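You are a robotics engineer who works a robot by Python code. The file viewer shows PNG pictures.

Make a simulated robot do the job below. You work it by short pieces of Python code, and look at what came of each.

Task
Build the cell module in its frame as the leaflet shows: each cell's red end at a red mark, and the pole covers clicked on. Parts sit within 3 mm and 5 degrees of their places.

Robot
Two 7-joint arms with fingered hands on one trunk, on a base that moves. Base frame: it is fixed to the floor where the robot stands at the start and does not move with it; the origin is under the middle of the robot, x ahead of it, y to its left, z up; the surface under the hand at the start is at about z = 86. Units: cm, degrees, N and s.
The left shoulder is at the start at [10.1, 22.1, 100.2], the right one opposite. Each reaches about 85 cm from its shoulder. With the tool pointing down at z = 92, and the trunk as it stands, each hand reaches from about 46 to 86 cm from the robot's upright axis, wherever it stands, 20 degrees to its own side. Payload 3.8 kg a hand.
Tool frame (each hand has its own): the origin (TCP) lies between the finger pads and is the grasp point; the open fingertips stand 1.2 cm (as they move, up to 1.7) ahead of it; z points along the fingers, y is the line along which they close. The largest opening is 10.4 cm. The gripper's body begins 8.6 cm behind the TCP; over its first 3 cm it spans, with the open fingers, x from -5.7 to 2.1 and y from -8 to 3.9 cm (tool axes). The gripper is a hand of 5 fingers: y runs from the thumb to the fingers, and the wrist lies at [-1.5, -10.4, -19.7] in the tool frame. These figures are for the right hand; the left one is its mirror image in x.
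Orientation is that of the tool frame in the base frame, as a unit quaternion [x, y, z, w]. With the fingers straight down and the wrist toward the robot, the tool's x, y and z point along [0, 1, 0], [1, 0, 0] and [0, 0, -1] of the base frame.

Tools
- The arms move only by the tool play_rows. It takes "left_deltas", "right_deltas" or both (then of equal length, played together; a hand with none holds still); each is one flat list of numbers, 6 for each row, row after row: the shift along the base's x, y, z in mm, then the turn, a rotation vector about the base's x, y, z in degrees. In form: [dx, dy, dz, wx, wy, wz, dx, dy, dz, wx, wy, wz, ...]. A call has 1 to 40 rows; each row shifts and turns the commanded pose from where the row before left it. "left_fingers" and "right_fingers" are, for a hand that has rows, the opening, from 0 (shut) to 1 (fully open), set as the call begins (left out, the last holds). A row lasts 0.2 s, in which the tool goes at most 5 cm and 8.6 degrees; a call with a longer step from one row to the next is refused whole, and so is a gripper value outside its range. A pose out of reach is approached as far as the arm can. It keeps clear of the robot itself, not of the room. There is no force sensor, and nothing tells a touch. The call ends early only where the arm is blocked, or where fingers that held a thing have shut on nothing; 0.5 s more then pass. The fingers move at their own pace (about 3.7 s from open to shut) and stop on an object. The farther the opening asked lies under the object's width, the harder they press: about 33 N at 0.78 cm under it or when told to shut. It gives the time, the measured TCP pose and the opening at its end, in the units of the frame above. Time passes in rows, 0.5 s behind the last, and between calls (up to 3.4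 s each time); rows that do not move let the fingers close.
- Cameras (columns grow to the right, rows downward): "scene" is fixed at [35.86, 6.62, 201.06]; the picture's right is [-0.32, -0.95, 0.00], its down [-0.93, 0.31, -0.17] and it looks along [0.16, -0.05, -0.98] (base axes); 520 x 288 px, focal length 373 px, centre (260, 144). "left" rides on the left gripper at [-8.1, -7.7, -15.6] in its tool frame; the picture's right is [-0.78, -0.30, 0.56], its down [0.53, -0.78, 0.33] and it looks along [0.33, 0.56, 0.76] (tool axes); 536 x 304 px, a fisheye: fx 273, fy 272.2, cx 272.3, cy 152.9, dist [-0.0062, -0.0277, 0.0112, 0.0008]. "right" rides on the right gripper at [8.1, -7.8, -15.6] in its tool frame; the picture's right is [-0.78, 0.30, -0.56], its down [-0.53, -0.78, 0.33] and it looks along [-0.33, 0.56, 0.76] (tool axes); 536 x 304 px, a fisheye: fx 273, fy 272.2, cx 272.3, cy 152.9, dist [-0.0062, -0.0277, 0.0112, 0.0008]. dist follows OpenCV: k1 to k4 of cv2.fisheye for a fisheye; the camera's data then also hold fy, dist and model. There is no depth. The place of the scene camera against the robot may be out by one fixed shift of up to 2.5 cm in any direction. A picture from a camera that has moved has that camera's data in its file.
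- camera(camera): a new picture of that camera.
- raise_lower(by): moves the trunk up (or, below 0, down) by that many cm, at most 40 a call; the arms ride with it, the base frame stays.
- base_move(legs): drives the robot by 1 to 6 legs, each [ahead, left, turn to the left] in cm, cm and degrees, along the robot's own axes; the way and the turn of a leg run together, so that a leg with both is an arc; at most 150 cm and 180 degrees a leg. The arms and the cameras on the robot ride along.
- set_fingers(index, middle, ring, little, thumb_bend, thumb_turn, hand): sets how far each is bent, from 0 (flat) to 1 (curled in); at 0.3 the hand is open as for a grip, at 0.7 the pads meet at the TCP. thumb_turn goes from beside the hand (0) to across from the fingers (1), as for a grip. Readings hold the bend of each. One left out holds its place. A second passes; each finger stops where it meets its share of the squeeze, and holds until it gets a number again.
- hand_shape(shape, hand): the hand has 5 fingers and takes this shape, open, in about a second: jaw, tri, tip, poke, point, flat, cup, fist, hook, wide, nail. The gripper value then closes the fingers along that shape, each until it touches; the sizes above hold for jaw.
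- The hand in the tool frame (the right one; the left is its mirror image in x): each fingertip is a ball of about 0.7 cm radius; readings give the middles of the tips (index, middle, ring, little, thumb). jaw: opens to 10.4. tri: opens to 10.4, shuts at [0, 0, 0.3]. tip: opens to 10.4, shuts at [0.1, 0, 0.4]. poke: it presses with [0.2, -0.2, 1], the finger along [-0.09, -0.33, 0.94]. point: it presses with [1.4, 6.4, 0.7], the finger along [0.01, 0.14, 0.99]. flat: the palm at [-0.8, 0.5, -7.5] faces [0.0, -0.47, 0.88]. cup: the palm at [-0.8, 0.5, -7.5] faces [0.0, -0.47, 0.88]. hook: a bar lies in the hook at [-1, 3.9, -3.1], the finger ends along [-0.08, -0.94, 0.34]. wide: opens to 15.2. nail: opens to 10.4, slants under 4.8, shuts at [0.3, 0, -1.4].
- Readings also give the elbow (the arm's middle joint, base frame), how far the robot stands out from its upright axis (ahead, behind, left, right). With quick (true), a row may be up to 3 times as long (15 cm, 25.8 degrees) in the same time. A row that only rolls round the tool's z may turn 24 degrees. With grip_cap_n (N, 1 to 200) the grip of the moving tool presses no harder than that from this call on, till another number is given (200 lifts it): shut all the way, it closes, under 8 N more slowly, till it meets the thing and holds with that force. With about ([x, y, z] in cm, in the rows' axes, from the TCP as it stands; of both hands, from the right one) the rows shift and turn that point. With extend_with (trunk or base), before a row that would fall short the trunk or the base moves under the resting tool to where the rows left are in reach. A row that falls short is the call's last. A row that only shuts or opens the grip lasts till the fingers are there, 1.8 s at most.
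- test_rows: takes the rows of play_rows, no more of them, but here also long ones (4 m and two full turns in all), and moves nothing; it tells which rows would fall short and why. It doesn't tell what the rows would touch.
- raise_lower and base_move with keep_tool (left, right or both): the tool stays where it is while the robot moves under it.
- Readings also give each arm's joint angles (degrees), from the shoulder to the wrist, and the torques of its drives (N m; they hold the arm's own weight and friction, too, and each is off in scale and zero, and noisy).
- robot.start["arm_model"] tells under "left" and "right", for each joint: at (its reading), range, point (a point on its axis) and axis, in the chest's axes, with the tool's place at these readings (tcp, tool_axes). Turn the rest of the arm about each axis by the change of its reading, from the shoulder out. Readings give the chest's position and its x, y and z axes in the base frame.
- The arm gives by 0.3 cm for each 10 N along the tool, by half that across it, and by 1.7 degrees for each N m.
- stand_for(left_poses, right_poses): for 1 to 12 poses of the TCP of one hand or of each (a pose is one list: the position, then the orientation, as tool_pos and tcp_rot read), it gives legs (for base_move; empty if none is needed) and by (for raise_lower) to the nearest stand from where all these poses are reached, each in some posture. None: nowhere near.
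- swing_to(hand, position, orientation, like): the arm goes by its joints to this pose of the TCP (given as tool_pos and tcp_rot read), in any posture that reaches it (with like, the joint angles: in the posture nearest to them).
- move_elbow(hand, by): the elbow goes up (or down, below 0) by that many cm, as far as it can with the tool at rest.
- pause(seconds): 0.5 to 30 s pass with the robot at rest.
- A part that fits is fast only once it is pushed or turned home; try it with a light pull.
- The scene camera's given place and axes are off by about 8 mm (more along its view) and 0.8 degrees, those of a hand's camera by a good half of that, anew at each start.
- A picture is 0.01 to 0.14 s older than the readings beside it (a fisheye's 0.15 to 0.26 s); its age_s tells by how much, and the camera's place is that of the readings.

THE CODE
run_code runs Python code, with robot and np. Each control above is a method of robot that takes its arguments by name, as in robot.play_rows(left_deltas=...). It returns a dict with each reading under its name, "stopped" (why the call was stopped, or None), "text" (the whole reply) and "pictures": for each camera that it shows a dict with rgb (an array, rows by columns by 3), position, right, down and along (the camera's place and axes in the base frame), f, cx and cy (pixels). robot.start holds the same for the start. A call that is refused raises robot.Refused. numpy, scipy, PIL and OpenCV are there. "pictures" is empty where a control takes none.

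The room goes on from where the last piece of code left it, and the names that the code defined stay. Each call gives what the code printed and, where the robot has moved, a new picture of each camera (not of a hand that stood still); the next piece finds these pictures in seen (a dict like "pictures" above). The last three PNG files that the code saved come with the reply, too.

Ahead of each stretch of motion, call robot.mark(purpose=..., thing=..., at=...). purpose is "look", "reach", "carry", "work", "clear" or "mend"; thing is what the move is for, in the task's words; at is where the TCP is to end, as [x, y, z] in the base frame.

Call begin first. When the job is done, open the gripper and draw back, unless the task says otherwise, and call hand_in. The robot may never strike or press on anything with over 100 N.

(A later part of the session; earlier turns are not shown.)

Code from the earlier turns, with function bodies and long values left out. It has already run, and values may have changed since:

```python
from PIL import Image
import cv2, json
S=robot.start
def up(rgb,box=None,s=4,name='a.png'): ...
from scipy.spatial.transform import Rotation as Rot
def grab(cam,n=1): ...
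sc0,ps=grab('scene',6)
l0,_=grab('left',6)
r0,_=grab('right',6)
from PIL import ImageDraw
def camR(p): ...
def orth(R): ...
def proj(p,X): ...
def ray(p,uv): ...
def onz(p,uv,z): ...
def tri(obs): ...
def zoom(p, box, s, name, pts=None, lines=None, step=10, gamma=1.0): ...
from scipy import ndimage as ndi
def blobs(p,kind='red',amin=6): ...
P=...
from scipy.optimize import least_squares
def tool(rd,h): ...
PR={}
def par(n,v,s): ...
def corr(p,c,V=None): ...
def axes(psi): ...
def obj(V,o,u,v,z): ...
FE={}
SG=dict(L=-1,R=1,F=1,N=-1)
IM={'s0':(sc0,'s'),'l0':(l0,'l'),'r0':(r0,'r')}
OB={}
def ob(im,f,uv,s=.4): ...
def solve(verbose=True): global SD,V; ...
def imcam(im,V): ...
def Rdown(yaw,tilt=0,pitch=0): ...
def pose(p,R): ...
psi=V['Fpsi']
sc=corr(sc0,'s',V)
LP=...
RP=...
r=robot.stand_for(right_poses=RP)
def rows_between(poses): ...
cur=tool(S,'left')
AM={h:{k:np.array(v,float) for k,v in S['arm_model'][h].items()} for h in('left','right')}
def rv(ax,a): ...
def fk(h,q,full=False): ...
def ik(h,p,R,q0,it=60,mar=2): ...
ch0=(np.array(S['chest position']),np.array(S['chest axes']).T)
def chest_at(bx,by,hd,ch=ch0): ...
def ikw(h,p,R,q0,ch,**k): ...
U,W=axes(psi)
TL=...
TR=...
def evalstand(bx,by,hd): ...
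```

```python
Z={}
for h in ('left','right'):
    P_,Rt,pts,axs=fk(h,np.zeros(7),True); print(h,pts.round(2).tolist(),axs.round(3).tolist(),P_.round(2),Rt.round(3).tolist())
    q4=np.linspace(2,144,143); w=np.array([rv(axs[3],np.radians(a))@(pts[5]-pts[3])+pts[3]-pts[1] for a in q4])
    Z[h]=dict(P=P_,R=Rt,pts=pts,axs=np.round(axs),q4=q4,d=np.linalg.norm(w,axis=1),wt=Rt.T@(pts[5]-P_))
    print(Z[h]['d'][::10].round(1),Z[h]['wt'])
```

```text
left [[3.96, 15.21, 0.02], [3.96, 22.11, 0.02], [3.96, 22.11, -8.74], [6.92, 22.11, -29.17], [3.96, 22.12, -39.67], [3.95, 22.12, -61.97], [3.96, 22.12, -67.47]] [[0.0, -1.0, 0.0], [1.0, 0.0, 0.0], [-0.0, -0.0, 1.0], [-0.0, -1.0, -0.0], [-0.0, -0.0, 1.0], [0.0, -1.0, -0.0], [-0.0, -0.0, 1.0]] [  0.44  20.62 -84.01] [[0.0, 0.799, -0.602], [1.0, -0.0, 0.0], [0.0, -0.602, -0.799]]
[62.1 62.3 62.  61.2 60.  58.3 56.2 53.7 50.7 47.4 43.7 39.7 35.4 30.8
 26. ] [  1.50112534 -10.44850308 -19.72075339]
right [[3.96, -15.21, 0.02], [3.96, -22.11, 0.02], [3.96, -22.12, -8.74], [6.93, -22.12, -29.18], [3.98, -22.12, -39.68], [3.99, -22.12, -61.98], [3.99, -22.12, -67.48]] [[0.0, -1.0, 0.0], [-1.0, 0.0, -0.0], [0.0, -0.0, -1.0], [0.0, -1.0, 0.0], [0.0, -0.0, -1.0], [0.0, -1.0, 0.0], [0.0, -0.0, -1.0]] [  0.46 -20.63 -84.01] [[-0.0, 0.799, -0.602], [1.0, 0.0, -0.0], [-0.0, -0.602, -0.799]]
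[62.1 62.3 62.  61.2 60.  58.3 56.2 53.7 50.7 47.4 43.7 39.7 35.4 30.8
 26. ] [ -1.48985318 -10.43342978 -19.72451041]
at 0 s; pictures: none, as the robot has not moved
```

```python
def ik_all(h,p,R,ch,flip=None,n=72):
    z=Z[h]; sg=1 if h=='left' else -1
    p=ch[1].T@(np.array(p)-ch[0]); R=ch[1].T@R
    w=p+R@z['wt']-z['pts'][1]; d=np.linalg.norm(w)
    if d>62.2 or d<25.2: return None
    q4=np.interp(-d,-z['d'][10:],z['q4'][10:]); R4=rv(z['axs'][3],np.radians(q4))
    w0=R4@(z['pts'][5]-z['pts'][3])+z['pts'][3]-z['pts'][1]
    a=np.cross(w0,w); R0=rv(a/np.linalg.norm(a),np.arctan2(np.linalg.norm(a),w0@w))
    Rs=Rot.from_rotvec(np.linspace(0,2*np.pi,n,endpoint=False)[:,None]*w/d)*Rot.from_matrix(R0)
    e=Rs.as_euler('YXZ',degrees=True); e2=np.c_[e[:,0]+180,180-e[:,1],e[:,2]+180]
    Rw=(Rs*Rot.from_matrix(R4)).inv()*Rot.from_matrix(R@z['R'].T)
    f=Rw.as_euler('ZYZ',degrees=True)
    if flip is None: flip=(h=='right')
    if flip: f=np.c_[f[:,0]+180,-f[:,1],f[:,2]+180]
    Q=np.vstack([np.c_[-ee[:,0],sg*ee[:,1],sg*ee[:,2],np.full(n,q4),sg*f[:,0],-f[:,1],sg*f[:,2]] for ee in (e,e2)])
    Q=(Q+180)%360-180
    lo,hi=AM[h]['range'].T
    mar=np.minimum(Q-lo,hi-Q); mar[:,3]=min(q4-20,144-q4)
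    el=np.tile((Rs.apply(z['pts'][3]-z['pts'][1])+z['pts'][1])@ch[1].T+ch[0],(2,1))
    return Q,mar.min(1),el
def best(h,p,R,ch,**k):
    r=ik_all(h,p,R,ch,**k)
    if r is None: return -99,None
    Q,m,el=r; m=np.where(el[:,2]>100,m,-90); i=m.argmax(); return m[i],Q[i]
import warnings; warnings.filterwarnings('ignore')
print(best('left',*tool(S,'left'),ch0),best('right',*tool(S,'right'),ch0))
out=[]
for dz in (0,8,16):
  for hd in (-20,-10,0,10,20):
    for u in (-30,-24,-18,-12,-6,0,6):
      for v in (0,4,8):
        b=u*U+v*W; ch=chest_at(b[0],b[1],hd,(ch0[0]+[0,0,dz],ch0[1]))
        ml={n:best('left',p,Rdown(y),ch,n=36)[0] for n,(p,y) in TL.items()}
        mr={n:best('right',p,Rdown(y),ch,n=36)[0] for n,(p,y) in TR.items()}
        out.append((min(ml.values()),min(mr.values()),dz,hd,u,v,min(ml,key=ml.get),min(mr,key=mr.get),b[:2].round(1).tolist()))
for key in (lambda o:-min(o[:2]),lambda o:-o[0],lambda o:-o[1]):
    for o in sorted(out,key=key)[:10]: print(round(o[0]),round(o[1]),o[2:])
    print()
```

```text
(np.float64(18.43532453774894), array([  8.67679215, 127.33459256,  64.2799844 ,  97.41462238,
       115.6990848 , -96.56467546,  40.44368526])) (np.float64(14.44635195207178), array([ -19.78319036,  132.55364805,   89.97760046,  102.76398565,
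        -77.9542256 ,   98.18974207, -123.80774997]))
8 3 (16, 0, 6, 8, 'c1u', 's4', [5.5, -8.3])
6 2 (8, -10, 0, 8, 'f5u', 's4', [7.5, -2.7])
2 3 (0, 0, 0, 8, 'f5u', 's4', [7.5, -2.7])
1 9 (0, -10, 0, 8, 'f5u', 'g1', [7.5, -2.7])
3 1 (0, -10, -6, 4, 'f1u', 'capB', [5.8, 4.3])
2 1 (8, -20, -6, 8, 'f5u', 's4', [9.6, 3.0])
0 1 (0, -10, -6, 8, 'f5u', 's4', [9.6, 3.0])
-2 0 (0, -20, -6, 8, 'f5u', 'capB', [9.6, 3.0])
-2 3 (0, -20, -18, 4, 'f1u', 's4', [9.8, 15.6])
-2 1 (0, -20, -12, 8, 'f1u', 's4', [11.6, 8.6])

16 -99 (16, 0, 0, 8, 'f1u', 's4', [7.5, -2.7])
16 -99 (16, 0, -6, 8, 'f5u', 's4', [9.6, 3.0])
15 -99 (16, -10, -12, 4, 'f5u', 's4', [7.8, 9.9])
14 -99 (16, -10, -6, 4, 'f1u', 's4', [5.8, 4.3])
14 -99 (16, -10, -6, 0, 'f1u', 'capB', [2.0, 5.6])
13 -99 (16, -20, 0, 0, 'f1u', 'g1', [0.0, -0.0])
13 -99 (16, 0, -6, 4, 'f5u', 's4', [5.8, 4.3])
13 -99 (16, -10, 0, 4, 'f1u', 'capB', [3.8, -1.3])
13 -99 (16, -10, -6, 8, 'f5u', 's4', [9.6, 3.0])
13 -99 (16, -20, -12, 0, 'f1u', 'capB', [4.0, 11.3])

-99 9 (0, 10, 6, 0, 'c1', 'capB', [-2.0, -5.6])
1 9 (0, -10, 0, 8, 'f5u', 'g1', [7.5, -2.7])
-99 9 (8, 0, 6, 4, 'c1', 'capB', [1.7, -7.0])
-99 8 (0, 10, 6, 4, 'c1', 's4u', [1.7, -7.0])
-99 6 (0, 0, 0, 4, 'c1', 's4', [3.8, -1.3])
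-99 5 (8, 0, 6, 8, 'c1u', 's4', [5.5, -8.3])
-99 5 (0, -10, -30, 0, 'f5', 's4', [10.1, 28.2])
-99 5 (8, 10, 6, 0, 'c1', 's4', [-2.0, -5.6])
-99 5 (0, 20, -30, 0, 'c1', 's4', [10.1, 28.2])
-99 4 (0, 20, 6, 0, 'c1', 's4', [-2.0, -5.6])
at 0 s; pictures: none, as the robot has not moved
```

```python
for hd,u,v in ((-10,0,8),(-5,0,8),(-10,-2,7),(-8,-1,7)):
  for dz in (0,10):
    b=u*U+v*W; ch=chest_at(b[0],b[1],hd,(ch0[0]+[0,0,dz],ch0[1]))
    print(hd,u,v,dz,b.round(1))
    for t in (-10,0,10):
        print('   t',t,{n:round(best('left',p,Rdown(y,t),ch)[0]) for n,(p,y) in TL.items()},{n:round(best('right',p,Rdown(y,t),ch)[0]) for n,(p,y) in TR.items()})
def inF(X,o='F'):
    U_,W_=axes(V[o+'psi']); d=np.array(X)-obj(V,o,0,0,0); return np.array([d@U_,d@W_,d[...,2]]).T
def triF(o,fr='F'):
    X,e=tri([(imcam(k,V),uv) for k,uv in o.items()]); return inF(X,fr).round(2),e
print('endwall R near inner top',triF(dict(s0=(260.6,164.6),l0=(460.4,123.0),r0=(103.6,146.3))))
print('endwall R near outer top',triF(dict(s0=(265.0,164.7),l0=(468.2,120.8),r0=(108.6,152.6))))
print('endwall R far inner top',triF(dict(s0=(261.2,116.2),l0=(434.3,54.6),r0=(176.0,98.6))))
print('endwall L near outer top',triF(dict(s0=(185.0,163.7),l0=(339.8,154.5),r0=(43.3,46.0))))
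print('endwall L near inner top',triF(dict(s0=(189.5,163.7),l0=(347.5,153.0),r0=(46.3,50.3))))
print('near wall R outer top',triF(dict(s0=(264.7,170.4),l0=(470.3,130.2),r0=(100.4,161.4))))
print('near wall R inner top',triF(dict(s0=(264.7,166.5),l0=(467.7,125.0),r0=(105.4,157.6))))
print('leaflet BR',triF(dict(s0=(241.5,69.6),l0=(386.6,29.2),r0=(208.8,56.6))))
print('leaflet BL',triF(dict(s0=(109.8,68.4),l0=(247.7,84.6))))
print('leaflet cap',triF(dict(s0=(225.4,45.8),l0=(355.8,2.0),r0=(225.3,15.3))))
```

```text
-10 0 8 0 [ 7.5 -2.7  0. ]
   t -10 {'c1': 31, 'c1u': 19, 'c5': 42, 'c5u': 35, 'f1': 15, 'f1u': 8, 'f5': 12, 'f5u': 2, 'f2': 20, 'f4u': 14} {'s1': 22, 's4': 14, 's4u': 6, 'g1': 10, 'g4u': 13, 'bus': 28, 'busu': 30, 'capB': 16}
   t 0 {'c1': 40, 'c1u': 31, 'c5': 39, 'c5u': 34, 'f1': 9, 'f1u': 4, 'f5': 10, 'f5u': 1, 'f2': 26, 'f4u': 20} {'s1': 25, 's4': 10, 's4u': 10, 'g1': 9, 'g4u': 15, 'bus': 28, 'busu': 35, 'capB': 13}
   t 10 {'c1': 45, 'c1u': 39, 'c5': 32, 'c5u': 35, 'f1': 8, 'f1u': -1, 'f5': 10, 'f5u': -1, 'f2': 32, 'f4u': 26} {'s1': 24, 's4': 4, 's4u': 15, 'g1': 4, 'g4u': 17, 'bus': 29, 'busu': 38, 'capB': 10}
-10 0 8 10 [ 7.5 -2.7  0. ]
   t -10 {'c1': 38, 'c1u': 34, 'c5': 40, 'c5u': 41, 'f1': 18, 'f1u': 15, 'f5': 11, 'f5u': 11, 'f2': 27, 'f4u': 24} {'s1': 27, 's4': 7, 's4u': 14, 'g1': 8, 'g4u': 13, 'bus': 26, 'busu': 28, 'capB': 23}
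   t 0 {'c1': 47, 'c1u': 44, 'c5': 33, 'c5u': 40, 'f1': 16, 'f1u': 9, 'f5': 19, 'f5u': 9, 'f2': 33, 'f4u': 29} {'s1': 22, 's4': 1, 's4u': 11, 'g1': 10, 'g4u': 16, 'bus': 26, 'busu': 29, 'capB': 17}
   t 10 {'c1': 55, 'c1u': 49, 'c5': 26, 'c5u': 33, 'f1': 14, 'f1u': 7, 'f5': 17, 'f5u': 8, 'f2': 39, 'f4u': 34} {'s1': 17, 's4': -99, 's4u': 6, 'g1': 9, 'g4u': 20, 'bus': 27, 'busu': 29, 'capB': 11}
-5 0 8 0 [ 7.5 -2.7  0. ]
   t -10 {'c1': 23, 'c1u': 8, 'c5': 44, 'c5u': 36, 'f1': 14, 'f1u': 6, 'f5': 13, 'f5u': 4, 'f2': 19, 'f4u': 13} {'s1': 19, 's4': 11, 's4u': 3, 'g1': 13, 'g4u': 10, 'bus': 24, 'busu': 31, 'capB': 22}
   t 0 {'c1': 34, 'c1u': 23, 'c5': 40, 'c5u': 36, 'f1': 11, 'f1u': 4, 'f5': 11, 'f5u': 2, 'f2': 25, 'f4u': 20} {'s1': 22, 's4': 6, 's4u': 7, 'g1': 14, 'g4u': 13, 'bus': 24, 'busu': 34, 'capB': 19}
   t 10 {'c1': 43, 'c1u': 34, 'c5': 34, 'c5u': 37, 'f1': 11, 'f1u': 3, 'f5': 10, 'f5u': 0, 'f2': 31, 'f4u': 26} {'s1': 19, 's4': 1, 's4u': 12, 'g1': 14, 'g4u': 16, 'bus': 25, 'busu': 34, 'capB': 16}
-5 0 8 10 [ 7.5 -2.7  0. ]
   t -10 {'c1': 32, 'c1u': 27, 'c5': 42, 'c5u': 44, 'f1': 20, 'f1u': 13, 'f5': 14, 'f5u': 12, 'f2': 26, 'f4u': 23} {'s1': 22, 's4': 4, 's4u': 10, 'g1': 12, 'g4u': 9, 'bus': 22, 'busu': 25, 'capB': 29}
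   t 0 {'c1': 41, 'c1u': 38, 'c5': 35, 'c5u': 42, 'f1': 18, 'f1u': 10, 'f5': 20, 'f5u': 10, 'f2': 33, 'f4u': 30} {'s1': 17, 's4': -99, 's4u': 8, 'g1': 14, 'g4u': 13, 'bus': 22, 'busu': 25, 'capB': 24}
   t 10 {'c1': 50, 'c1u': 46, 'c5': 28, 'c5u': 35, 'f1': 15, 'f1u': 10, 'f5': 18, 'f5u': 9, 'f2': 39, 'f4u': 35} {'s1': 12, 's4': -99, 's4u': 3, 'g1': 16, 'g4u': 18, 'bus': 24, 'busu': 26, 'capB': 18}
-10 -2 7 0 [ 7.3 -0.5  0. ]
   t -10 {'c1': 33, 'c1u': 23, 'c5': 42, 'c5u': 34, 'f1': 13, 'f1u': 6, 'f5': 13, 'f5u': 2, 'f2': 21, 'f4u': 15} {'s1': 21, 's4': 13, 's4u': 6, 'g1': 13, 'g4u': 14, 'bus': 30, 'busu': 30, 'capB': 14}
   t 0 {'c1': 42, 'c1u': 33, 'c5': 36, 'c5u': 36, 'f1': 10, 'f1u': 1, 'f5': 11, 'f5u': 1, 'f2': 27, 'f4u': 22} {'s1': 25, 's4': 8, 's4u': 10, 'g1': 13, 'g4u': 16, 'bus': 31, 'busu': 35, 'capB': 11}
   t 10 {'c1': 45, 'c1u': 38, 'c5': 29, 'c5u': 36, 'f1': 9, 'f1u': 0, 'f5': 10, 'f5u': 1, 'f2': 33, 'f4u': 28} {'s1': 23, 's4': 2, 's4u': 14, 'g1': 9, 'g4u': 18, 'bus': 32, 'busu': 34, 'capB': 7}
-10 -2 7 10 [ 7.3 -0.5  0. ]
   t -10 {'c1': 40, 'c1u': 37, 'c5': 37, 'c5u': 41, 'f1': 17, 'f1u': 12, 'f5': 12, 'f5u': 11, 'f2': 28, 'f4u': 24} {'s1': 25, 's4': 5, 's4u': 13, 'g1': 11, 'g4u': 13, 'bus': 28, 'busu': 31, 'capB': 21}
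   t 0 {'c1': 49, 'c1u': 45, 'c5': 30, 'c5u': 37, 'f1': 15, 'f1u': 9, 'f5': 20, 'f5u': 10, 'f2': 35, 'f4u': 30} {'s1': 21, 's4': -99, 's4u': 9, 'g1': 13, 'g4u': 17, 'bus': 29, 'busu': 31, 'capB': 15}
   t 10 {'c1': 56, 'c1u': 48, 'c5': 24, 'c5u': 31, 'f1': 13, 'f1u': 8, 'f5': 17, 'f5u': 9, 'f2': 41, 'f4u': 36} {'s1': 17, 's4': -99, 's4u': 4, 'g1': 13, 'g4u': 21, 'bus': 30, 'busu': 32, 'capB': 7}
-8 -1 7 0 [ 6.9 -1.4  0. ]
   t -10 {'c1': 27, 'c1u': 14, 'c5': 45, 'c5u': 35, 'f1': 12, 'f1u': 6, 'f5': 13, 'f5u': 3, 'f2': 19, 'f4u': 14} {'s1': 20, 's4': 13, 's4u': 4, 'g1': 12, 'g4u': 13, 'bus': 28, 'busu': 32, 'capB': 16}
   t 0 {'c1': 37, 'c1u': 27, 'c5': 38, 'c5u': 36, 'f1': 11, 'f1u': 2, 'f5': 11, 'f5u': 2, 'f2': 26, 'f4u': 21} {'s1': 24, 's4': 8, 's4u': 8, 'g1': 13, 'g4u': 15, 'bus': 29, 'busu': 36, 'capB': 13}
   t 10 {'c1': 45, 'c1u': 37, 'c5': 32, 'c5u': 37, 'f1': 11, 'f1u': 2, 'f5': 10, 'f5u': 1, 'f2': 32, 'f4u': 27} {'s1': 23, 's4': 2, 's4u': 12, 'g1': 11, 'g4u': 17, 'bus': 30, 'busu': 36, 'capB': 10}
-8 -1 7 10 [ 6.9 -1.4  0. ]
   t -10 {'c1': 35, 'c1u': 31, 'c5': 40, 'c5u': 43, 'f1': 19, 'f1u': 11, 'f5': 13, 'f5u': 12, 'f2': 28, 'f4u': 23} {'s1': 25, 's4': 5, 's4u': 12, 'g1': 11, 'g4u': 12, 'bus': 27, 'busu': 29, 'capB': 23}
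   t 0 {'c1': 44, 'c1u': 41, 'c5': 33, 'c5u': 40, 'f1': 17, 'f1u': 10, 'f5': 20, 'f5u': 10, 'f2': 34, 'f4u': 29} {'s1': 20, 's4': -99, 's4u': 9, 'g1': 14, 'g4u': 16, 'bus': 27, 'busu': 30, 'capB': 17}
   t 10 {'c1': 52, 'c1u': 49, 'c5': 26, 'c5u': 33, 'f1': 15, 'f1u': 10, 'f5': 17, 'f5u': 8, 'f2': 41, 'f4u': 36} {'s1': 16, 's4': -99, 's4u': 4, 'g1': 14, 'g4u': 20, 'bus': 28, 'busu': 31, 'capB': 10}
endwall R near inner top (array([10.26, -7.21,  5.98]), [[-0.1, 0.2], [-0.4, -0.7], [-0.1, 0.8]])
endwall R near outer top (array([11.59, -7.3 ,  6.39]), [[0.1, 0.2], [-0.9, -1.1], [-0.4, 1.1]])
endwall R far inner top (array([10.36,  7.08,  6.76]), [[0.2, 0.1], [-0.2, 0.1], [0.1, -0.1]])
endwall L near outer top (array([-11.76,  -7.32,   6.16]), [[-0.5, 0.5], [0.7, -0.3], [0.6, -0.3]])
endwall L near inner top (array([-10.41,  -7.29,   6.15]), [[-0.4, 0.4], [0.1, -0.8], [0.1, 0.4]])
near wall R outer top (array([11.6 , -8.81,  5.61]), [[0.3, 0.1], [-0.6, -0.2], [-0.3, 0.1]])
near wall R inner top (array([11.54, -7.71,  5.31]), [[0.2, 0.3], [-0.4, -0.1], [0.3, -0.1]])
leaflet BR (array([ 3.69, 24.1 ,  0.49]), [[-0.4, -0.1], [0.3, -0.5], [-0.5, 0.4]])
leaflet BL (array([-38.62,  24.29,  -0.13]), [[0.2, -0.1], [-0.2, 0.1]])
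leaflet cap (array([-0.76, 28.48,  8.29]), [[-0.1, -0.0], [-0.0, -0.3], [-0.3, 0.2]])
at 0 s; pictures: none, as the robot has not moved
```

```python
robot.mark(purpose="reach",thing="cells",at=[54.0,15.0,119.8])
rd=robot.base_move(legs=[[7.3,-0.6,-9]])
print(rd['text'])
```

```text
time: 1.7
left_tool_pos: [54.0, 15.05, 119.7]
left_tcp_rot: [0.76, 0.65, 0.0, -0.001]
left_width: 10.32
left_shape: jaw
left_bend: [0.3, 0.3, 0.3, 0.3, 0.3, 0.97]
left_fingertips: [[-0.63, 5.78, 0.32], [1.1, 5.84, 0.43], [2.74, 5.97, -0.01], [4.35, 5.72, -1.87], [-0.07, -5.85, 0.26]]
left_joint angles: [152.5, 53.6, -69.5, 96.9, 97.7, -115.2, 45.7]
left_joint torques: [9.65, -4.16, 4.54, -2.79, -0.54, 0.37, -0.12]
left_elbow: [37.4, 38.46, 114.69]
right_tool_pos: [51.86, -23.23, 114.08]
right_tcp_rot: [0.76, 0.65, 0.0, -0.001]
right_width: 10.39
right_shape: jaw
right_bend: [0.3, 0.3, 0.3, 0.3, 0.3, 0.97]
right_fingertips: [[0.64, 5.78, 0.23], [-1.06, 5.93, 0.5], [-2.83, 5.9, -0.01], [-4.3, 5.67, -1.9], [-0.03, -5.93, 0.2]]
right_joint angles: [134.5, 42.1, -58.3, 102.7, -93.3, 115.2, -122.5]
right_joint torques: [11.35, -1.57, 5.09, -1.9, -0.54, -0.18, -0.06]
right_elbow: [31.24, -45.16, 111.46]
trunk travel left (down, up): [-10.1, 35.6]
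robot x, y, heading: [7.49, -0.94, -9.0]
stands out: [55.2, 37.9, 51.4, 47.6]
chest position: [13.59, -2.22, 101.49]
chest axes: [[0.9343, -0.1483, -0.324], [0.1568, 0.9876, 0.0002], [0.32, -0.051, 0.946]]
at 2 s; pictures: scene, right, left
```

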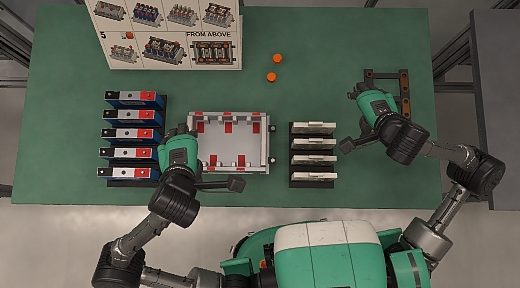

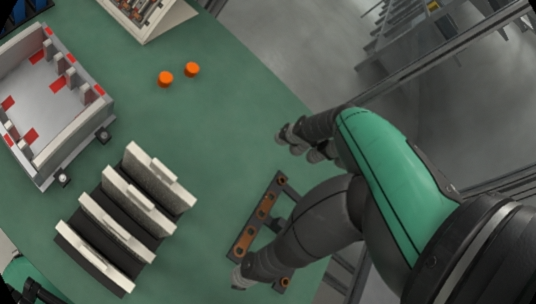

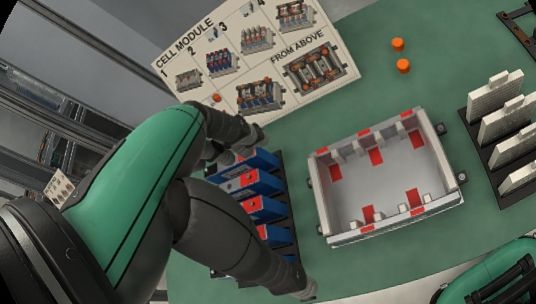

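```python
l1,_=grab('left',4); r1,_=grab('right',4); s1,_=grab('scene',4)
IM.update(l1=(l1,'l'),r1=(r1,'r'),s1=(s1,'s'))
def rect(q,O,A,B,na,nb,gamma=1):
    a,b=np.meshgrid(np.arange(na),np.arange(nb)); X=O+a.ravel()[:,None]*A+b.ravel()[:,None]*B
    uv=proj(q,X).astype(np.float32).reshape(nb,na,2)
    im=cv2.remap(q['rgb'],uv[...,0],uv[...,1],cv2.INTER_CUBIC)
    return (255*(im/255.)**gamma).astype(np.uint8)
upv=(W*4.4+np.array([0,0,8.1])); upv/=np.linalg.norm(upv)
Image.fromarray(rect(imcam('l1',V),obj(V,'F',-40,24.1,.2)+upv*32,U/32,-upv/32,46*32,33*32)).save('a.png')
def showf(im,box,s,name,names=None,**k):
    q=imcam(im,V); names=names or list(FE)
    zoom(q,box,s,name,pts=proj(q,[FE[f](V) for f in names]),**k)
showf('l1',(195,20,536,285),4.5,'b.png'); showf('r1',(0,10,300,304),4.5,'c.png')
```

```text
at 2 s; pictures: a.png, b.png, c.png
```

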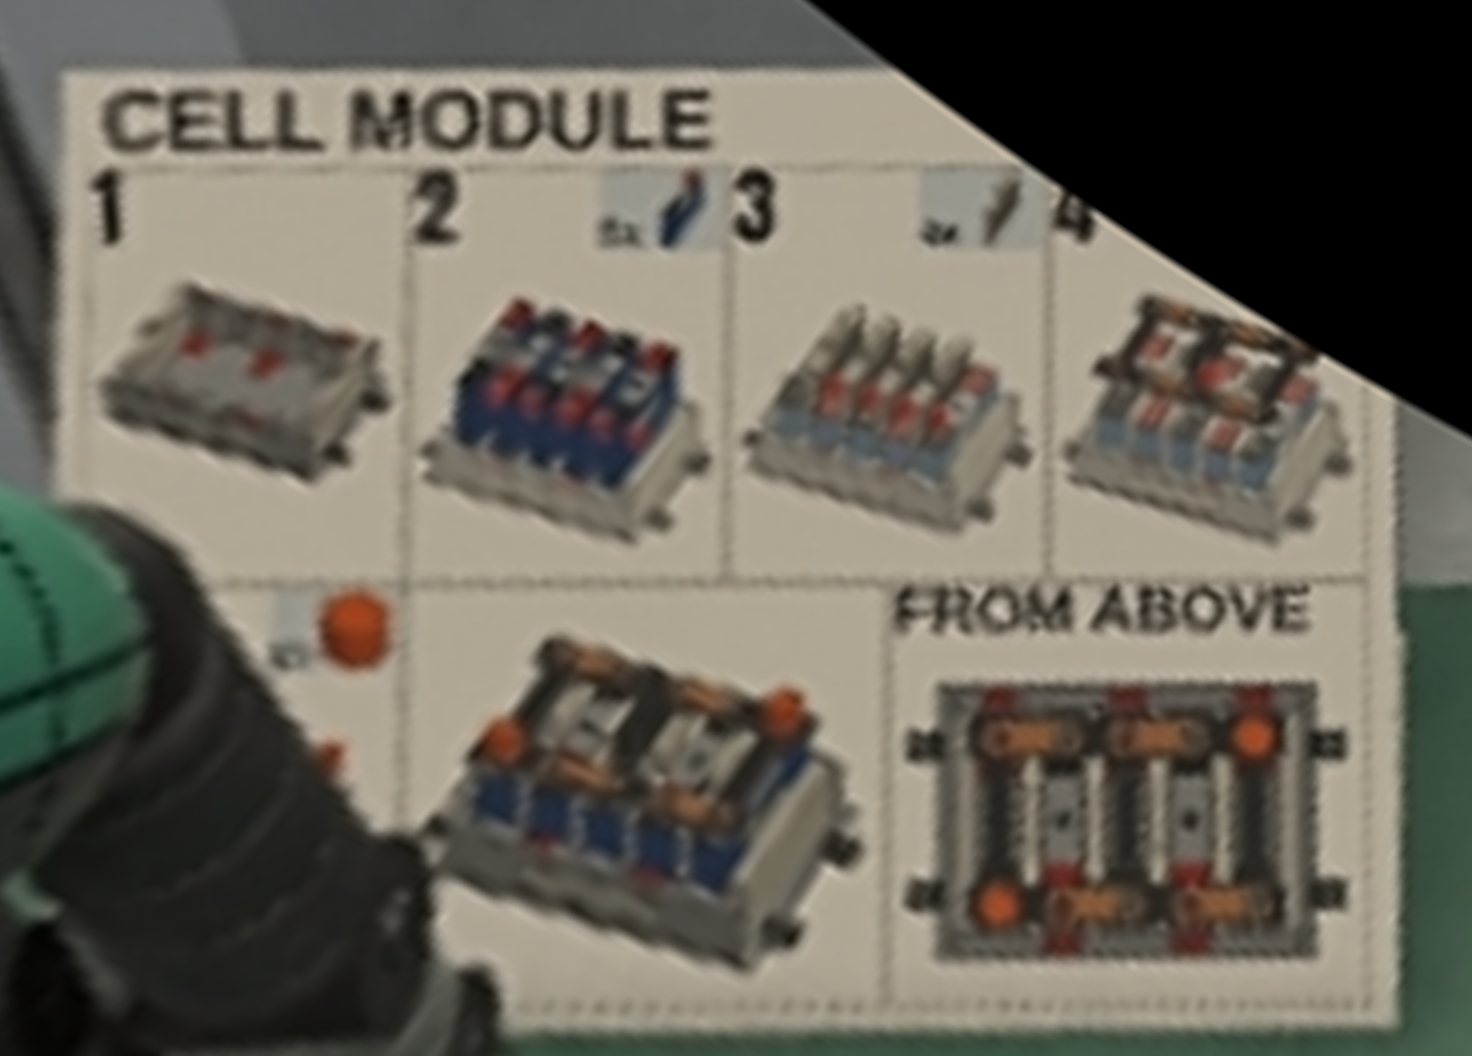

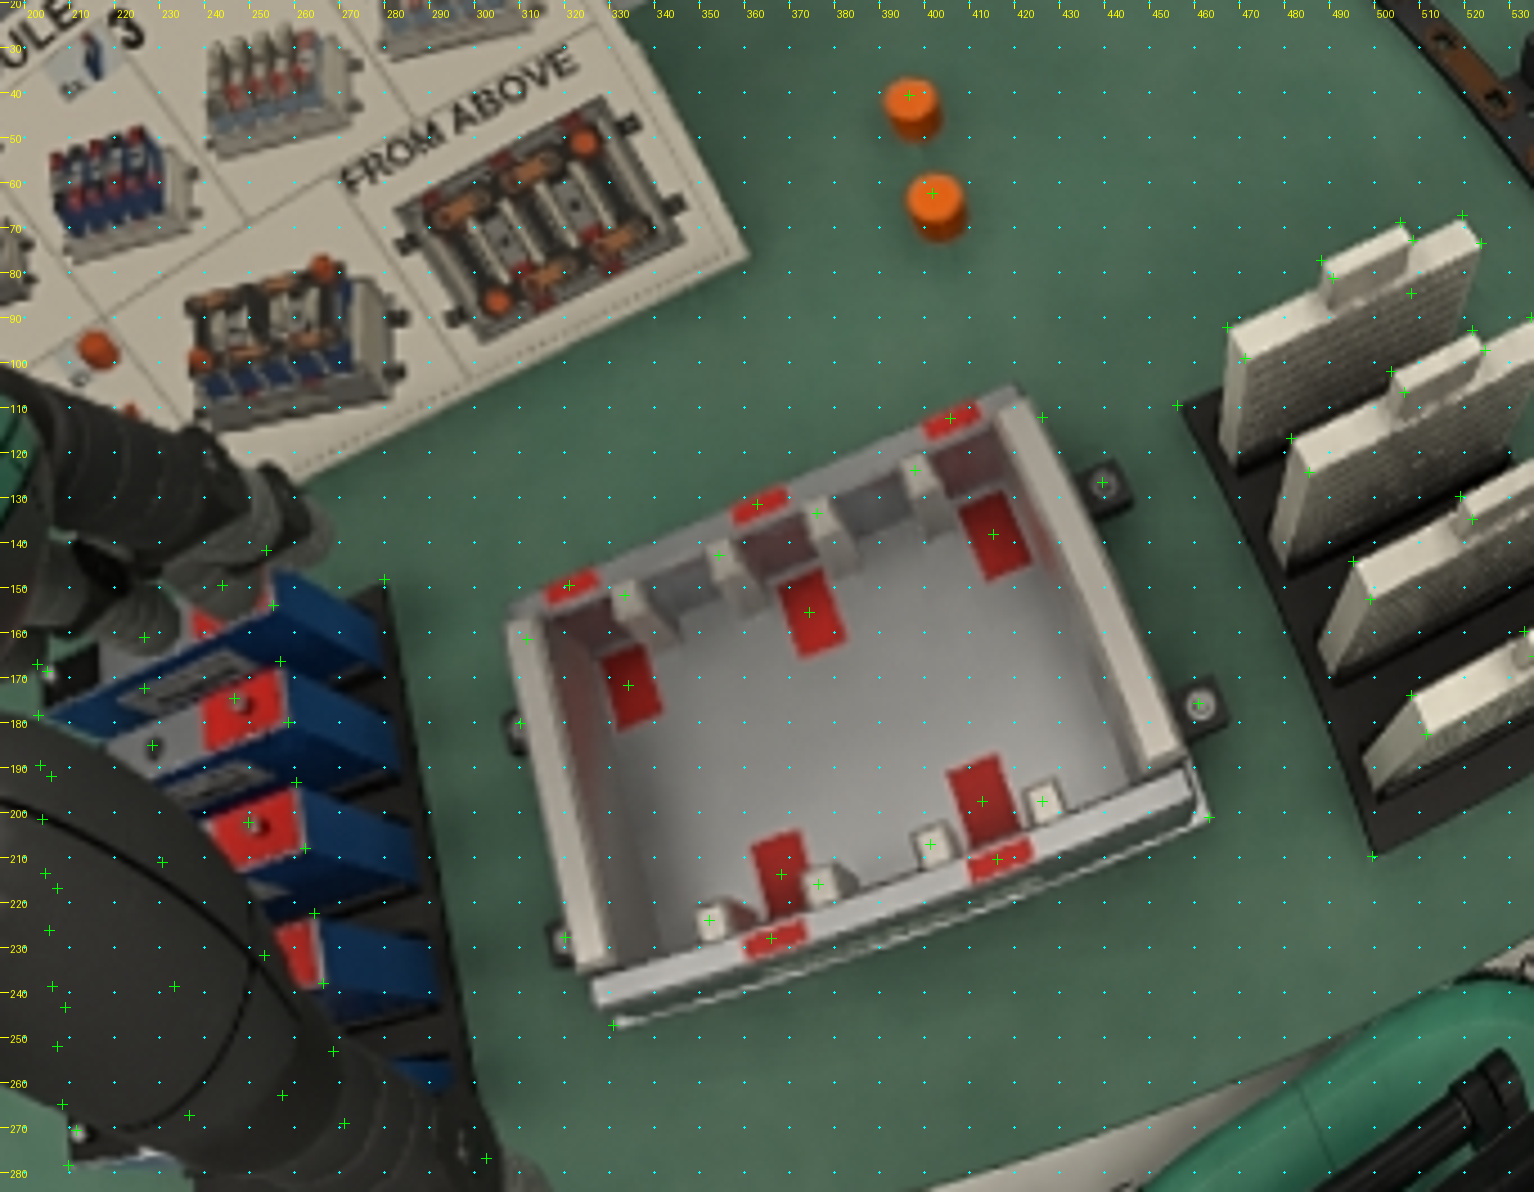

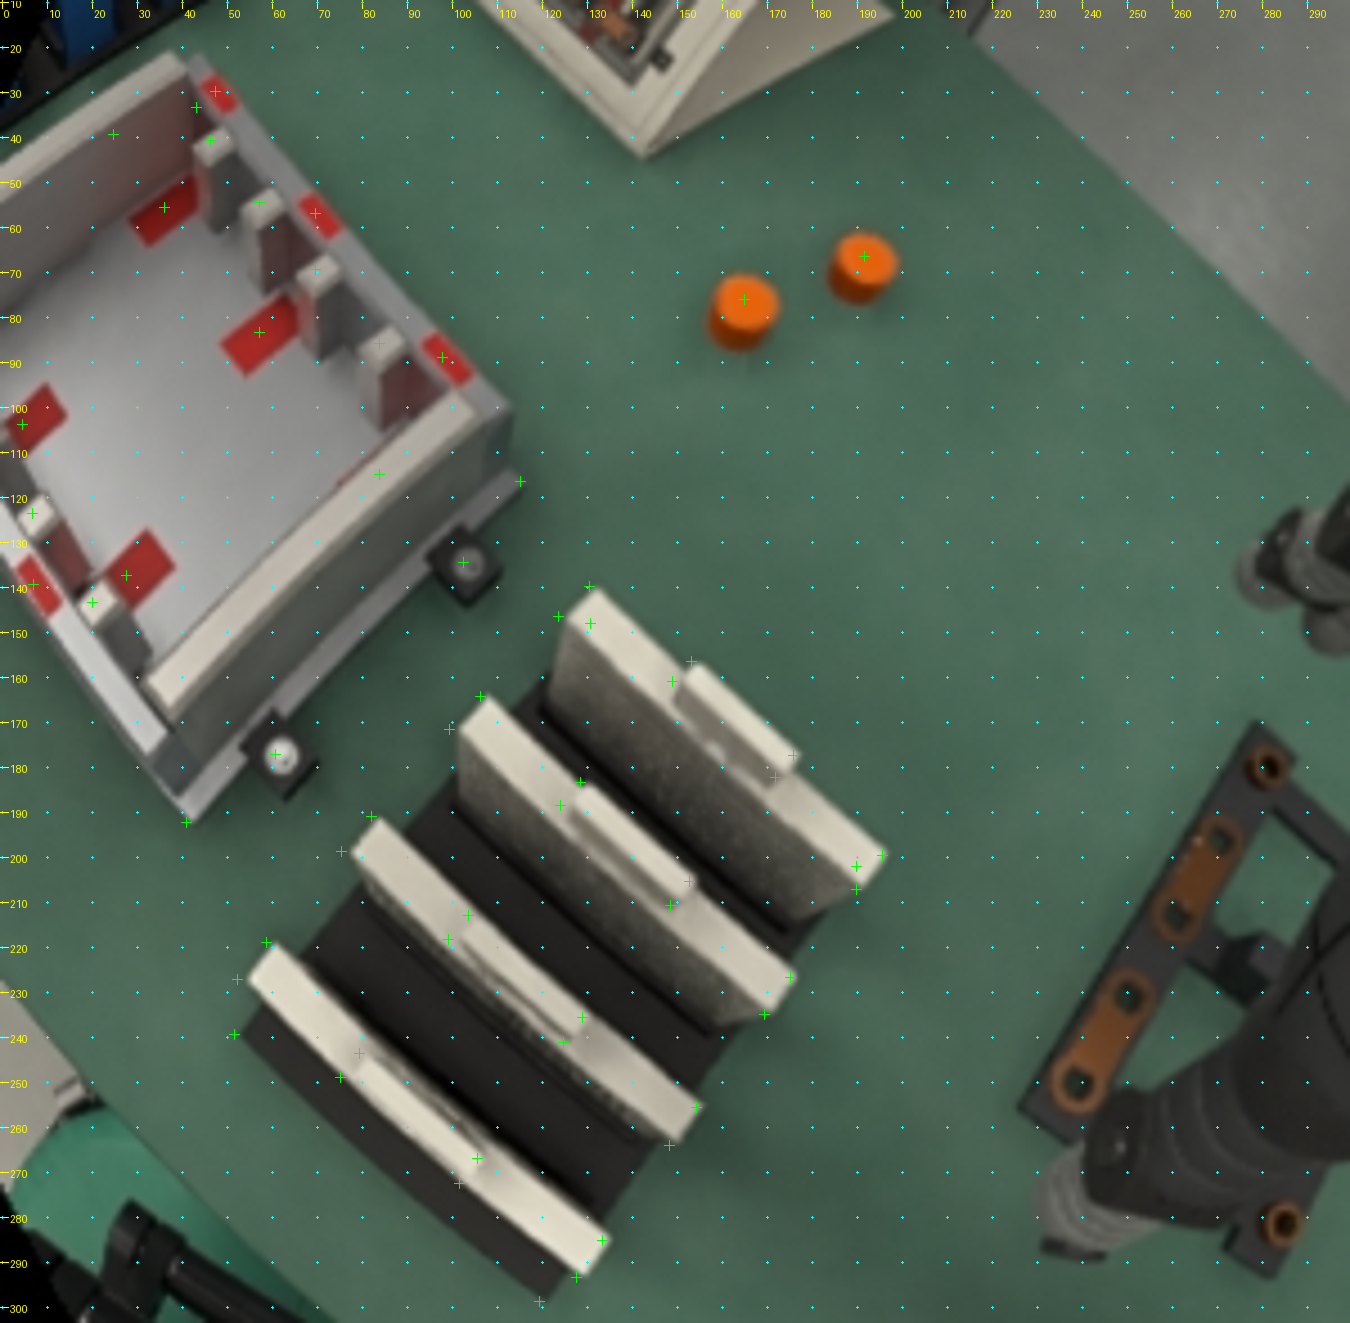

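```python
import time
class Rec(dict):
    def __init__(s,*a): super().__init__(*a); s.used=set()
    def __getitem__(s,k): s.used.add(k); return dict.__getitem__(s,k)
for n,v,s in (('flhu',1.05,.2),('flhv',1.7,.2),('rmhu',1.2,.2),('rmhv',.42,.2),('wu',11.6,.3),('wv',8.85,.3),('wvi',7.7,.3),('ewi',10.3,.3),('ewz',6.4,.4),('ewv',7.4,.4),
              ('cH',9.1,.3),('rp0',3.0,.3),('rp1',7.2,.3),('rpw',1.25,.2),('sH',8.9,.3)): par(n,v,s)
for c in 'slr': par(c+'f',0,.003); par(c+'cx',0,.5); par(c+'cy',0,.5)
def imcam(im,V):
    p,c=IM[im]; q=p
    if '_'+im+'tx' in V:
        tp,tR=imtool(im,V); t0,R0=TOOL[im]; D=tR@R0.T; q=dict(p)
        q['position']=tp+D@(p['position']-t0); q['right'],q['down'],q['along']=(D@camR(p)).T
    q=corr(q,c,V)
    q['f']=p['f']*(1+V[c+'f']); q['cx']=p['cx']+V[c+'cx']; q['cy']=p['cy']+V[c+'cy']
    if 'fy' in p: q['fy']=p['fy']*(1+V[c+'f'])
    return q
TOOL={}; INST={}; IMI={}; EO={}; MASK={}; RD={}
def d6(V,n): return np.array([V[n+'t'+a] for a in 'xyz']),Rot.from_rotvec(np.radians([V[n+'r'+a] for a in 'xyz'])).as_matrix()
def par6(n,st,sr):
    st=np.broadcast_to(st,3); sr=np.broadcast_to(sr,3)
    for i,a in enumerate('xyz'): par(n+'t'+a,0.,st[i]); par(n+'r'+a,0.,sr[i])
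def imtool(im,V):
    t,R=TOOL[im]; dt,dR=d6(V,'_'+im); return t+dt,dR@R
def fr(V,o):
    U_,W_=axes(V[o+'psi']); return np.array([V[o+'x'],V[o+'y'],V['tz']]),np.array([U_,W_,[0,0,1.]]).T
def Rz(a): return Rot.from_euler('z',a,degrees=True).as_matrix()
# kinds: name -> boxes (lo,hi,mode) ; mode 'a' all edges,'t' top edges only (decal),'o' occluder only
def k_frame(V):
    B={}; p=V['pitch']
    for i in range(1,6):
        s=1 if i%2 else -1; u=(i-3)*p
        B['fl%d'%i]=([u-V['flhu'],s*V['flv']-V['flhv'],V['flz']],[u+V['flhu'],s*V['flv']+V['flhv'],V['flz']],'t')
        B['rm%d'%i]=([u-V['rmhu'],s*V['rimv']-V['rmhv'],V['rimz']],[u+V['rmhu'],s*V['rimv']+V['rmhv'],V['rimz']],'t')
    B['base']=([-V['bpu'],-V['bpv'],0],[V['bpu'],V['bpv'],V['flz']-.03],'o')
    for s in (-1,1):
        a=sorted([s*7.7,s*8.85]); B['w%d'%s]=([-11.6,a[0],.4],[11.6,a[1],V['rimz']-.03],'o')
        a=sorted([s*10.2,s*11.65]); B['e%d'%s]=([a[0],-7.6,.4],[a[1],7.6,6.5],'o')
        a=sorted([s*6.2,s*7.7])
        for i in range(4): u=(i-1.5)*p; B['rib%d%d'%(s,i)]=([u-.62,a[0],.4],[u+.62,a[1],V['rimz']-.03],'o')
    return B
def k_cell(V):  # origin: top centre, +x red end
    return {'b':([-V['cl'],-V['cw'],-V['cH']],[V['cl'],V['cw'],0],'a'),
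            'red':([V['rp0'],-V['rpw'],.03],[V['rp1'],V['rpw'],.03],'i0'),'blk':([-V['rp1'],-V['rpw'],.03],[-V['rp0'],V['rpw'],.03],'i1'),
            'p1':([5.15,-.45,0],[6.05,.45,1.15],'o'),'p2':([-6.05,-.45,0],[-5.15,.45,1.15],'o')}
def k_sp(V):
    return {'b':([-V['sl'],-V['sw'],-V['sH']],[V['sl'],V['sw'],0],'a'),'t':([-V['tl'],-V['tw'],0],[V['tl'],V['tw'],V['th']],'a')}
def k_ct(V): return {'b':([-V['ctu'],-V['ctv'],0],[V['ctu'],V['ctv'],1.6],'o')}
def k_st(V): return {'b':([-V['stu'],-V['stv'],0],[V['stu'],V['stv'],1.6],'o')}
def inst(name,kind,basef,st=None,sr=None):
    if st is not None: par6('_'+name,st,sr)
    def f(V,im):
        t,R=basef(V,im)
        if st is None: return t,R
        dt,dR=d6(V,'_'+name); return t+R@dt,R@dR
    INST[name]=(kind,f)
def loc(V,o,p,yaw=0):
    t,R=fr(V,o); return t+R@np.array(p),R@Rz(yaw)
inst('frame',k_frame,lambda V,im:fr(V,'F')); inst('ct',k_ct,lambda V,im:fr(V,'C')); inst('st',k_st,lambda V,im:fr(V,'S'))
for i in range(1,6): inst('C%d'%i,k_cell,lambda V,im,i=i:loc(V,'C',[0,(3-i)*V['cp'],V['ch']]))
for i in range(1,5): inst('S%d'%i,k_sp,lambda V,im,i=i:loc(V,'S',[0,(2.5-i)*V['sp'],V['sh']]))
NOW=['frame','ct','st']+['C%d'%i for i in range(1,6)]+['S%d'%i for i in range(1,5)]
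def curV():
    global V
    V={k:v[0] for k,v in PR.items()}; return V
ED=[(np.array(a,float),np.array(b,float)) for a,b in [((0,0,1),(1,0,1)),((0,1,1),(1,1,1)),((0,0,1),(0,1,1)),((1,0,1),(1,1,1)),
    ((0,0,0),(0,0,1)),((1,0,0),(1,0,1)),((0,1,0),(0,1,1)),((1,1,0),(1,1,1)),((0,0,0),(1,0,0)),((0,1,0),(1,1,0)),((0,0,0),(0,1,0)),((1,0,0),(1,1,0))]]
def occl(im,V,X,o):
    hid=np.zeros(len(X),bool)
    for n in IMI[im]:
        kind,f=INST[n]; t,R=f(V,im); ol=R.T@(o-t); d=(X-o)@R; L=np.linalg.norm(d,axis=1); d=d/L[:,None]+1e-12
        for b,(lo,hi,m) in kind(V).items():
            if m not in ('a','o'): continue
            a=(np.array(lo)+.01-ol)/d; c=(np.array(hi)-.01-ol)/d
            t0=np.minimum(a,c).max(1); t1=np.maximum(a,c).min(1)
            hid|=(t0<t1)&(t0<L-.03)&(t1>0)
    return hid
def samples(im,V,only=None,px=3.):
    q=imcam(im,V); out=[]; XS=[]; TS=[]
    for n in IMI[im]:
        if only and n not in only: continue
        kind,f=INST[n]; t,R=f(V,im)
        for b,(lo,hi,m) in kind(V).items():
            lo=np.array(lo);hi=np.array(hi)
            if m=='c':
                an=np.linspace(0,2*np.pi,16,endpoint=False); l=np.c_[.5+.5*np.cos(an),.5+.5*np.sin(an),np.ones(16)]
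                XS.append(t+(lo+l*(hi-lo))@R.T); TS.append(np.c_[-np.sin(an),np.cos(an),0*an]@R.T); out+=[(n,b,0,x) for x in l]; continue
            for ei in dict(a=range(12),t=range(4),o=[],i0=[2],i1=[3])[m]:
                a,c=ED[ei]; A=t+R@(lo+a*(hi-lo)); C=t+R@(lo+c*(hi-lo))
                uv=proj(q,[A,C]); Lp=np.linalg.norm(uv[0]-uv[1])
                if Lp<3 or min((A-q['position'])@q['along'],(C-q['position'])@q['along'])<1: continue
                k=int(np.clip((Lp-3)/px,1,14)); mg=min(.5,2./Lp); ts=np.linspace(mg,1-mg,k) if k>1 else np.array([.5])
                l=a+ts[:,None]*(c-a); XS.append(A+ts[:,None]*(C-A)); TS.append(np.tile((C-A)/np.linalg.norm(C-A),(k,1))); out+=[(n,b,ei,x) for x in l]
    X=np.vstack(XS); T=np.vstack(TS); uv=proj(q,X); tg=proj(q,X+.02*T)-uv; tg/=np.linalg.norm(tg,axis=1)[:,None]+1e-12; nr=np.c_[-tg[:,1],tg[:,0]]
    H,Wd=q['rgb'].shape[:2]
    ok=~occl(im,V,X,q['position'])&(uv[:,0]>4)&(uv[:,0]<Wd-5)&(uv[:,1]>4)&(uv[:,1]<H-5)
    if im in MASK: ok[ok]&=~MASK[im][uv[ok,1].round().astype(int),uv[ok,0].round().astype(int)]
    i=np.nonzero(ok)[0]
    return [out[j] for j in i],uv[i],nr[i]
def measure(im,rng=2.0,thr=9,only=None):
    V=curV(); meta,uv,nr=samples(im,V,only); img=IM[im][0]['rgb'].astype(np.float32)
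    s=np.arange(-rng-1.5,rng+1.51,.25); P_=(uv[:,None]+s[None,:,None]*nr[:,None]); tg=np.c_[nr[:,1],-nr[:,0]][:,None]
    pr=sum(np.stack([ndi.map_coordinates(img[...,c],[(P_+k*tg)[...,1],(P_+k*tg)[...,0]],order=3,mode='nearest') for c in range(3)],-1) for k in(-.8,0,.8))/3
    g=np.linalg.norm(pr[:,4:]-pr[:,:-4],axis=2)/1.732; sc_=s[2:-2]; G={}
    for j in range(len(uv)):
        gj=g[j]; pk=[k for k in range(3,len(gj)-3) if gj[k]>=gj[k-1] and gj[k]>gj[k+1] and gj[k]>thr]
        if not pk: continue
        k=max(pk,key=lambda k:gj[k]*np.exp(-.5*(sc_[k]/rng)**2))
        if any(gj[m]>.6*gj[k] and abs(m-k)<10 and m!=k for m in pk): continue
        d=sc_[k]+.25*.5*(gj[k-1]-gj[k+1])/(gj[k-1]-2*gj[k]+gj[k+1])
        n,b,ei,l=meta[j]; G.setdefault(n,{}).setdefault(b,[]).append(np.r_[l,uv[j]+d*nr[j],nr[j],ei])
    G={n:{b:np.array(v) for b,v in d.items()} for n,d in G.items()}
    if only: EO.setdefault(im,{}).update(G)
    else: EO[im]=G
def imres(im,V,raw=False):
    q=imcam(im,V); out=[]; rr={}
    L=[(f,uv,s) for (i,f),(uv,s) in OB.items() if i==im]
    if L:
        e=proj(q,[FE[f](V) if isinstance(f,str) else (lambda t,R:t+R@np.array(LP_[f[1]](V)))(*INST[f[0]][1](V,im)) for f,_,_ in L])-np.array([uv for _,uv,_ in L]); rr['pts']=e.ravel()
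        out.append((e/np.array([s for _,_,s in L])[:,None]).ravel())
    XS=[];AS=[];ns=[]
    for n,d in EO.get(im,{}).items():
        kind,f=INST[n]; t,R=f(V,im); B=kind(V)
        XS.append(t+np.vstack([np.array(B[b][0])+A[:,:3]*(np.array(B[b][1])-B[b][0]) for b,A in d.items()])@R.T); AS+=list(d.values()); ns.append(n)
    if XS:
        A=np.vstack(AS); e=((proj(q,np.vstack(XS))-A[:,3:5])*A[:,5:7]).sum(1); out.append(e/.5); k=0
        for n,X in zip(ns,XS): rr[n]=e[k:k+len(X)]; k+=len(X)
    if raw: return rr
    return np.concatenate(out) if out else np.zeros(0)
LIN={}
def solve(ims=None,it=3,verbose=False):
    # Gauss-Newton; pictures not in ims keep their stored linearisation
    global SD
    names=list(PR); ix={n:i for i,n in enumerate(names)}; mu=np.array([PR[n][1] for n in names]); sg=np.array([PR[n][2] for n in names])
    for k in range(it):
        V=curV(); x=np.array([V[n] for n in names])
        for im in (ims if ims is not None else IM):
            Vr=Rec(V); r=imres(im,Vr)
            if not len(r): LIN.pop(im,None); continue
            us=sorted(Vr.used); J=np.zeros((len(r),len(us)))
            for j,n in enumerate(us):
                V2=dict(V); V2[n]+=1e-5; J[:,j]=(imres(im,V2)-r)/1e-5
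            LIN[im]=(us,np.array([V[n] for n in us]),r,J)
        for kk in range(4):
            H=np.diag(1/sg**2); g=(x-mu)/sg**2
            for im,(us,x0,r,J) in LIN.items():
                i=np.array([ix[n] for n in us]); r2=r+J@(x[i]-x0); w=1/(1+(r2/1.3)**2)
                H[np.ix_(i,i)]+=J.T@(J*w[:,None]); g[i]+=J.T@(w*r2)
            x=x-np.linalg.solve(H,g)
        for n,v in zip(names,x): PR[n][0]=v
    SD=dict(zip(names,np.sqrt(np.diag(np.linalg.inv(H))))); V=curV()
    if verbose: print(', '.join('%s %.2f±%.2f'%(n,V[n]*(100 if n in('sf','lf','rf') else 1),SD[n]) for n in names if not n.startswith('_')))
def report(ims):
    for im in ims:
        s=' '.join('%s:%d/%.2f'%(n,len(e),np.median(np.abs(e))*1.48) for n,e in imres(im,V,True).items())
        print(im,s,np.round([V['_'+im+a+b] for a in 'tr' for b in 'xyz'],2) if '_'+im+'tx' in V else '')
def handmask(q,rd,hands=('left','right'),own=None):
    H,Wd=q['rgb'].shape[:2]; m=np.zeros((H,Wd),np.uint8)
    for h in hands:
        t,R=tool(rd,h); mx=np.array([1,1,1.]) if h=='right' else np.array([-1,1,1.]); tips=np.array(rd[h+'_fingertips']); caps=[]
        for i in range(4):
            kn=np.array([[1.2,2.3,-8],[-.9,2.5,-8],[-3,2.3,-8.2],[-4.8,1.5,-9]][i])*mx; mid=(kn+tips[i])/2+[0,1.4,0]
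            caps+=[(kn,mid,1.6,1.4),(mid,tips[i],1.4,1.0)]
        caps+=[(np.array([0,-4.5,-11.5])*mx,tips[4]*.5+np.array([0,-2.8,-5.2])*mx,2.6,1.6),(tips[4]*.5+np.array([0,-2.8,-5.2])*mx,tips[4],1.6,1.05),
               (np.array([-1.5,-10.4,-19.7])*mx,np.array([-1.5,0,-10.5])*mx,4.6,4.2)]
        if h!=own: caps+=[(np.array([-1.5,-10.4,-17])*mx,np.array([8.8,-8.8,-17])*mx,2,3)]
        caps=[(t+R@a,t+R@b,r0,r1) for a,b,r0,r1 in caps]
        if h!=own: caps.append((t+R@(np.array([-1.5,-10.4,-19.7])*mx),np.array(rd[h+'_elbow']),6,6))
        for a,b,r0,r1 in caps:
            for s in np.linspace(0,1,14):
                X=a+s*(b-a); d=X-q['position']; r=r0+s*(r1-r0); D=np.linalg.norm(d)
                if d@q['along']<-.2*D: continue
                uv=proj(q,X)[0]; cv2.circle(m,(int(uv[0]),int(uv[1])),int(q['f']*np.arcsin(min(.95,r/D))+2),1,-1)
    if 'dist' in q:
        yy,xx=np.mgrid[:H,:Wd]; m[np.hypot(xx-q['cx'],yy-q['cy'])>288]=1
    return m>0
def addim(name,p,c,rd):
    IM[name]=(p,c); IMI[name]=list(NOW); RD[name]=rd; h=dict(l='left',r='right').get(c)
    if h: TOOL[name]=tool(rd,h); par6('_'+name,.06,.12)
    MASK[name]=handmask(imcam(name,curV()),rd,own=h)
def show(im,box=None,s=3,name='a.png',gamma=.8,only=None,meas=False,mask=False):
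    V=curV(); q=imcam(im,V); rgb=q['rgb']; box=box or (0,0,rgb.shape[1],rgb.shape[0])
    if mask: rgb=rgb.copy(); rgb[MASK[im]&~ndi.binary_erosion(MASK[im])]=(255,0,255)
    zoom(rgb,box,s,name,gamma=gamma,step=20 if s<6 else 10); I=Image.open(name); d=ImageDraw.Draw(I)
    for u,v in samples(im,V,only,2.)[1]:
        x,y=(u-box[0]+.5)*s,(v-box[1]+.5)*s; d.ellipse([x-1.2,y-1.2,x+1.2,y+1.2],fill=(0,255,0))
    if meas:
        for n,dd in EO.get(im,{}).items():
            for A in dd.values():
                for u,v in A[:,3:5]:
                    x,y=(u-box[0]+.5)*s,(v-box[1]+.5)*s; d.ellipse([x-1,y-1,x+1,y+1],fill=(255,0,255))
    I.save(name)
for n,p,c,r_ in (('s0',sc0,'s',S),('l0',l0,'l',S),('r0',r0,'r',S),('s1',s1,'s',rd),('l1',l1,'l',rd),('r1',r1,'r',rd)): addim(n,p,c,r_)
for k in OB: OB[k]=(OB[k][0],OB[k][1]*1.6)
t0=time.time()
for rng in (2.5,1.5):
    for im in IM: measure(im,rng)
    solve(it=2)
solve(it=1,verbose=True); report(IM); print(time.time()-t0)
show('l1',name='a.png',mask=True,meas=True); show('r1',name='b.png',mask=True,meas=True); show('s1',name='c.png',mask=True,meas=True)
```

```text
stx 1.34±0.48, srx 0.96±0.17, sty -1.82±0.38, sry -0.47±0.22, stz 1.25±0.60, srz 0.67±0.23, ltx -0.14±0.27, lrx 0.29±0.18, lty 0.14±0.24, lry 0.33±0.16, ltz 0.50±0.25, lrz -0.54±0.19, rtx 0.30±0.23, rrx 0.09±0.18, rty 0.37±0.23, rry 0.48±0.18, rtz -0.51±0.24, rrz -0.07±0.19, tz 85.54±0.40, Fx 62.00±0.31, Fy 8.15±0.28, Fpsi -19.69±0.23, Cx 72.50±0.40, Cy 34.49±0.40, Cpsi -19.68±0.24, Sx 50.37±0.26, Sy -15.12±0.24, Spsi -19.72±0.23, pitch 4.36±0.03, rimv 8.42±0.06, rimz 5.29±0.15, flv 5.26±0.04, flz 0.40±0.15, bu 13.98±0.10, bv 5.08±0.05, bz 1.05±0.17, cp 5.67±0.04, ch 9.61±0.16, pu 5.66±0.06, ph 1.13±0.07, cl 7.46±0.05, cw 1.38±0.01, sp 4.86±0.03, sl 6.08±0.04, sw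 0.71±0.01, sh 9.33±0.16, tl 1.98±0.02, tw 0.40±0.01, th 2.19±0.02, capAx 77.93±0.45, capAy -11.77±0.32, capBx 83.28±0.49, capBy -15.62±0.35, caph 1.84±0.29, bpu 12.92±0.11, bpv 9.25±0.09, bpz 0.50±0.30, ctu 8.39±0.11, ctv 14.70±0.13, ctz 0.43±0.19, stu 6.87±0.08, stv 10.31±0.10, ribv 7.01±0.08, ribz 5.15±0.20, flhu 1.08±0.01, flhv 1.78±0.02, rmhu 1.19±0.02, rmhv 0.44±0.01, wu 11.60±0.30, wv 8.85±0.30, wvi 7.70±0.30, ewi 10.30±0.30, ewz 6.40±0.40, ewv 7.40±0.40, cH 9.10±0.30, rp0 3.03±0.03, rp1 7.20±0.30, rpw 1.25±0.20, sH 8.90±0.30, sf 0.06±0.00, scx -0.09±0.48, scy 0.08±0.49, lf 0.18±0.00, lcx -0.05±0.47, lcy 0.16±0.45, rf -0.11±0.00, rcx -0.06±0.46, rcy 0.28±0.46
s0 pts:100/0.22 frame:23/0.16 C1:29/0.37 C2:34/0.11 C3:32/0.11 C4:32/0.31 C5:28/0.45 S1:11/0.14 S2:15/0.27 S3:20/0.33 S4:16/0.24 
l0 pts:112/0.22 frame:70/0.15 C1:35/0.19 C2:28/0.35 C3:21/0.17 C4:30/0.29 C5:46/0.31 S1:49/0.13 S2:42/0.15 S3:31/0.13 S4:20/0.10 [-0.05  0.   -0.06 -0.03  0.09  0.05]
r0 pts:88/0.22 frame:66/0.12 C2:2/0.15 C3:8/0.15 C4:12/0.19 C5:10/0.21 S1:62/0.15 S2:61/0.18 S3:65/0.17 S4:62/0.15 [ 0.04 -0.04 -0.03 -0.09  0.04  0.04]
l1 frame:84/0.13 C1:15/0.27 C2:37/0.29 C3:24/0.18 C4:14/0.40 S1:56/0.14 S2:47/0.12 S3:33/0.10 S4:19/0.07 [ 0.06  0.    0.05 -0.05 -0.1  -0.04]
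r1 frame:54/0.13 C1:1/0.09 C2:2/0.23 S1:65/0.21 S2:66/0.16 S3:54/0.33 S4:64/0.28 [-0.05  0.04  0.04  0.05 -0.08 -0.03]
s1 frame:21/0.18 C1:29/0.37 C2:34/0.12 C3:30/0.11 C4:29/0.32 C5:27/0.46 S1:25/0.28 S2:19/0.27 S3:23/0.40 S4:34/0.30 
2.0117783546447754
at 2 s; pictures: a.png, b.png, c.png
```

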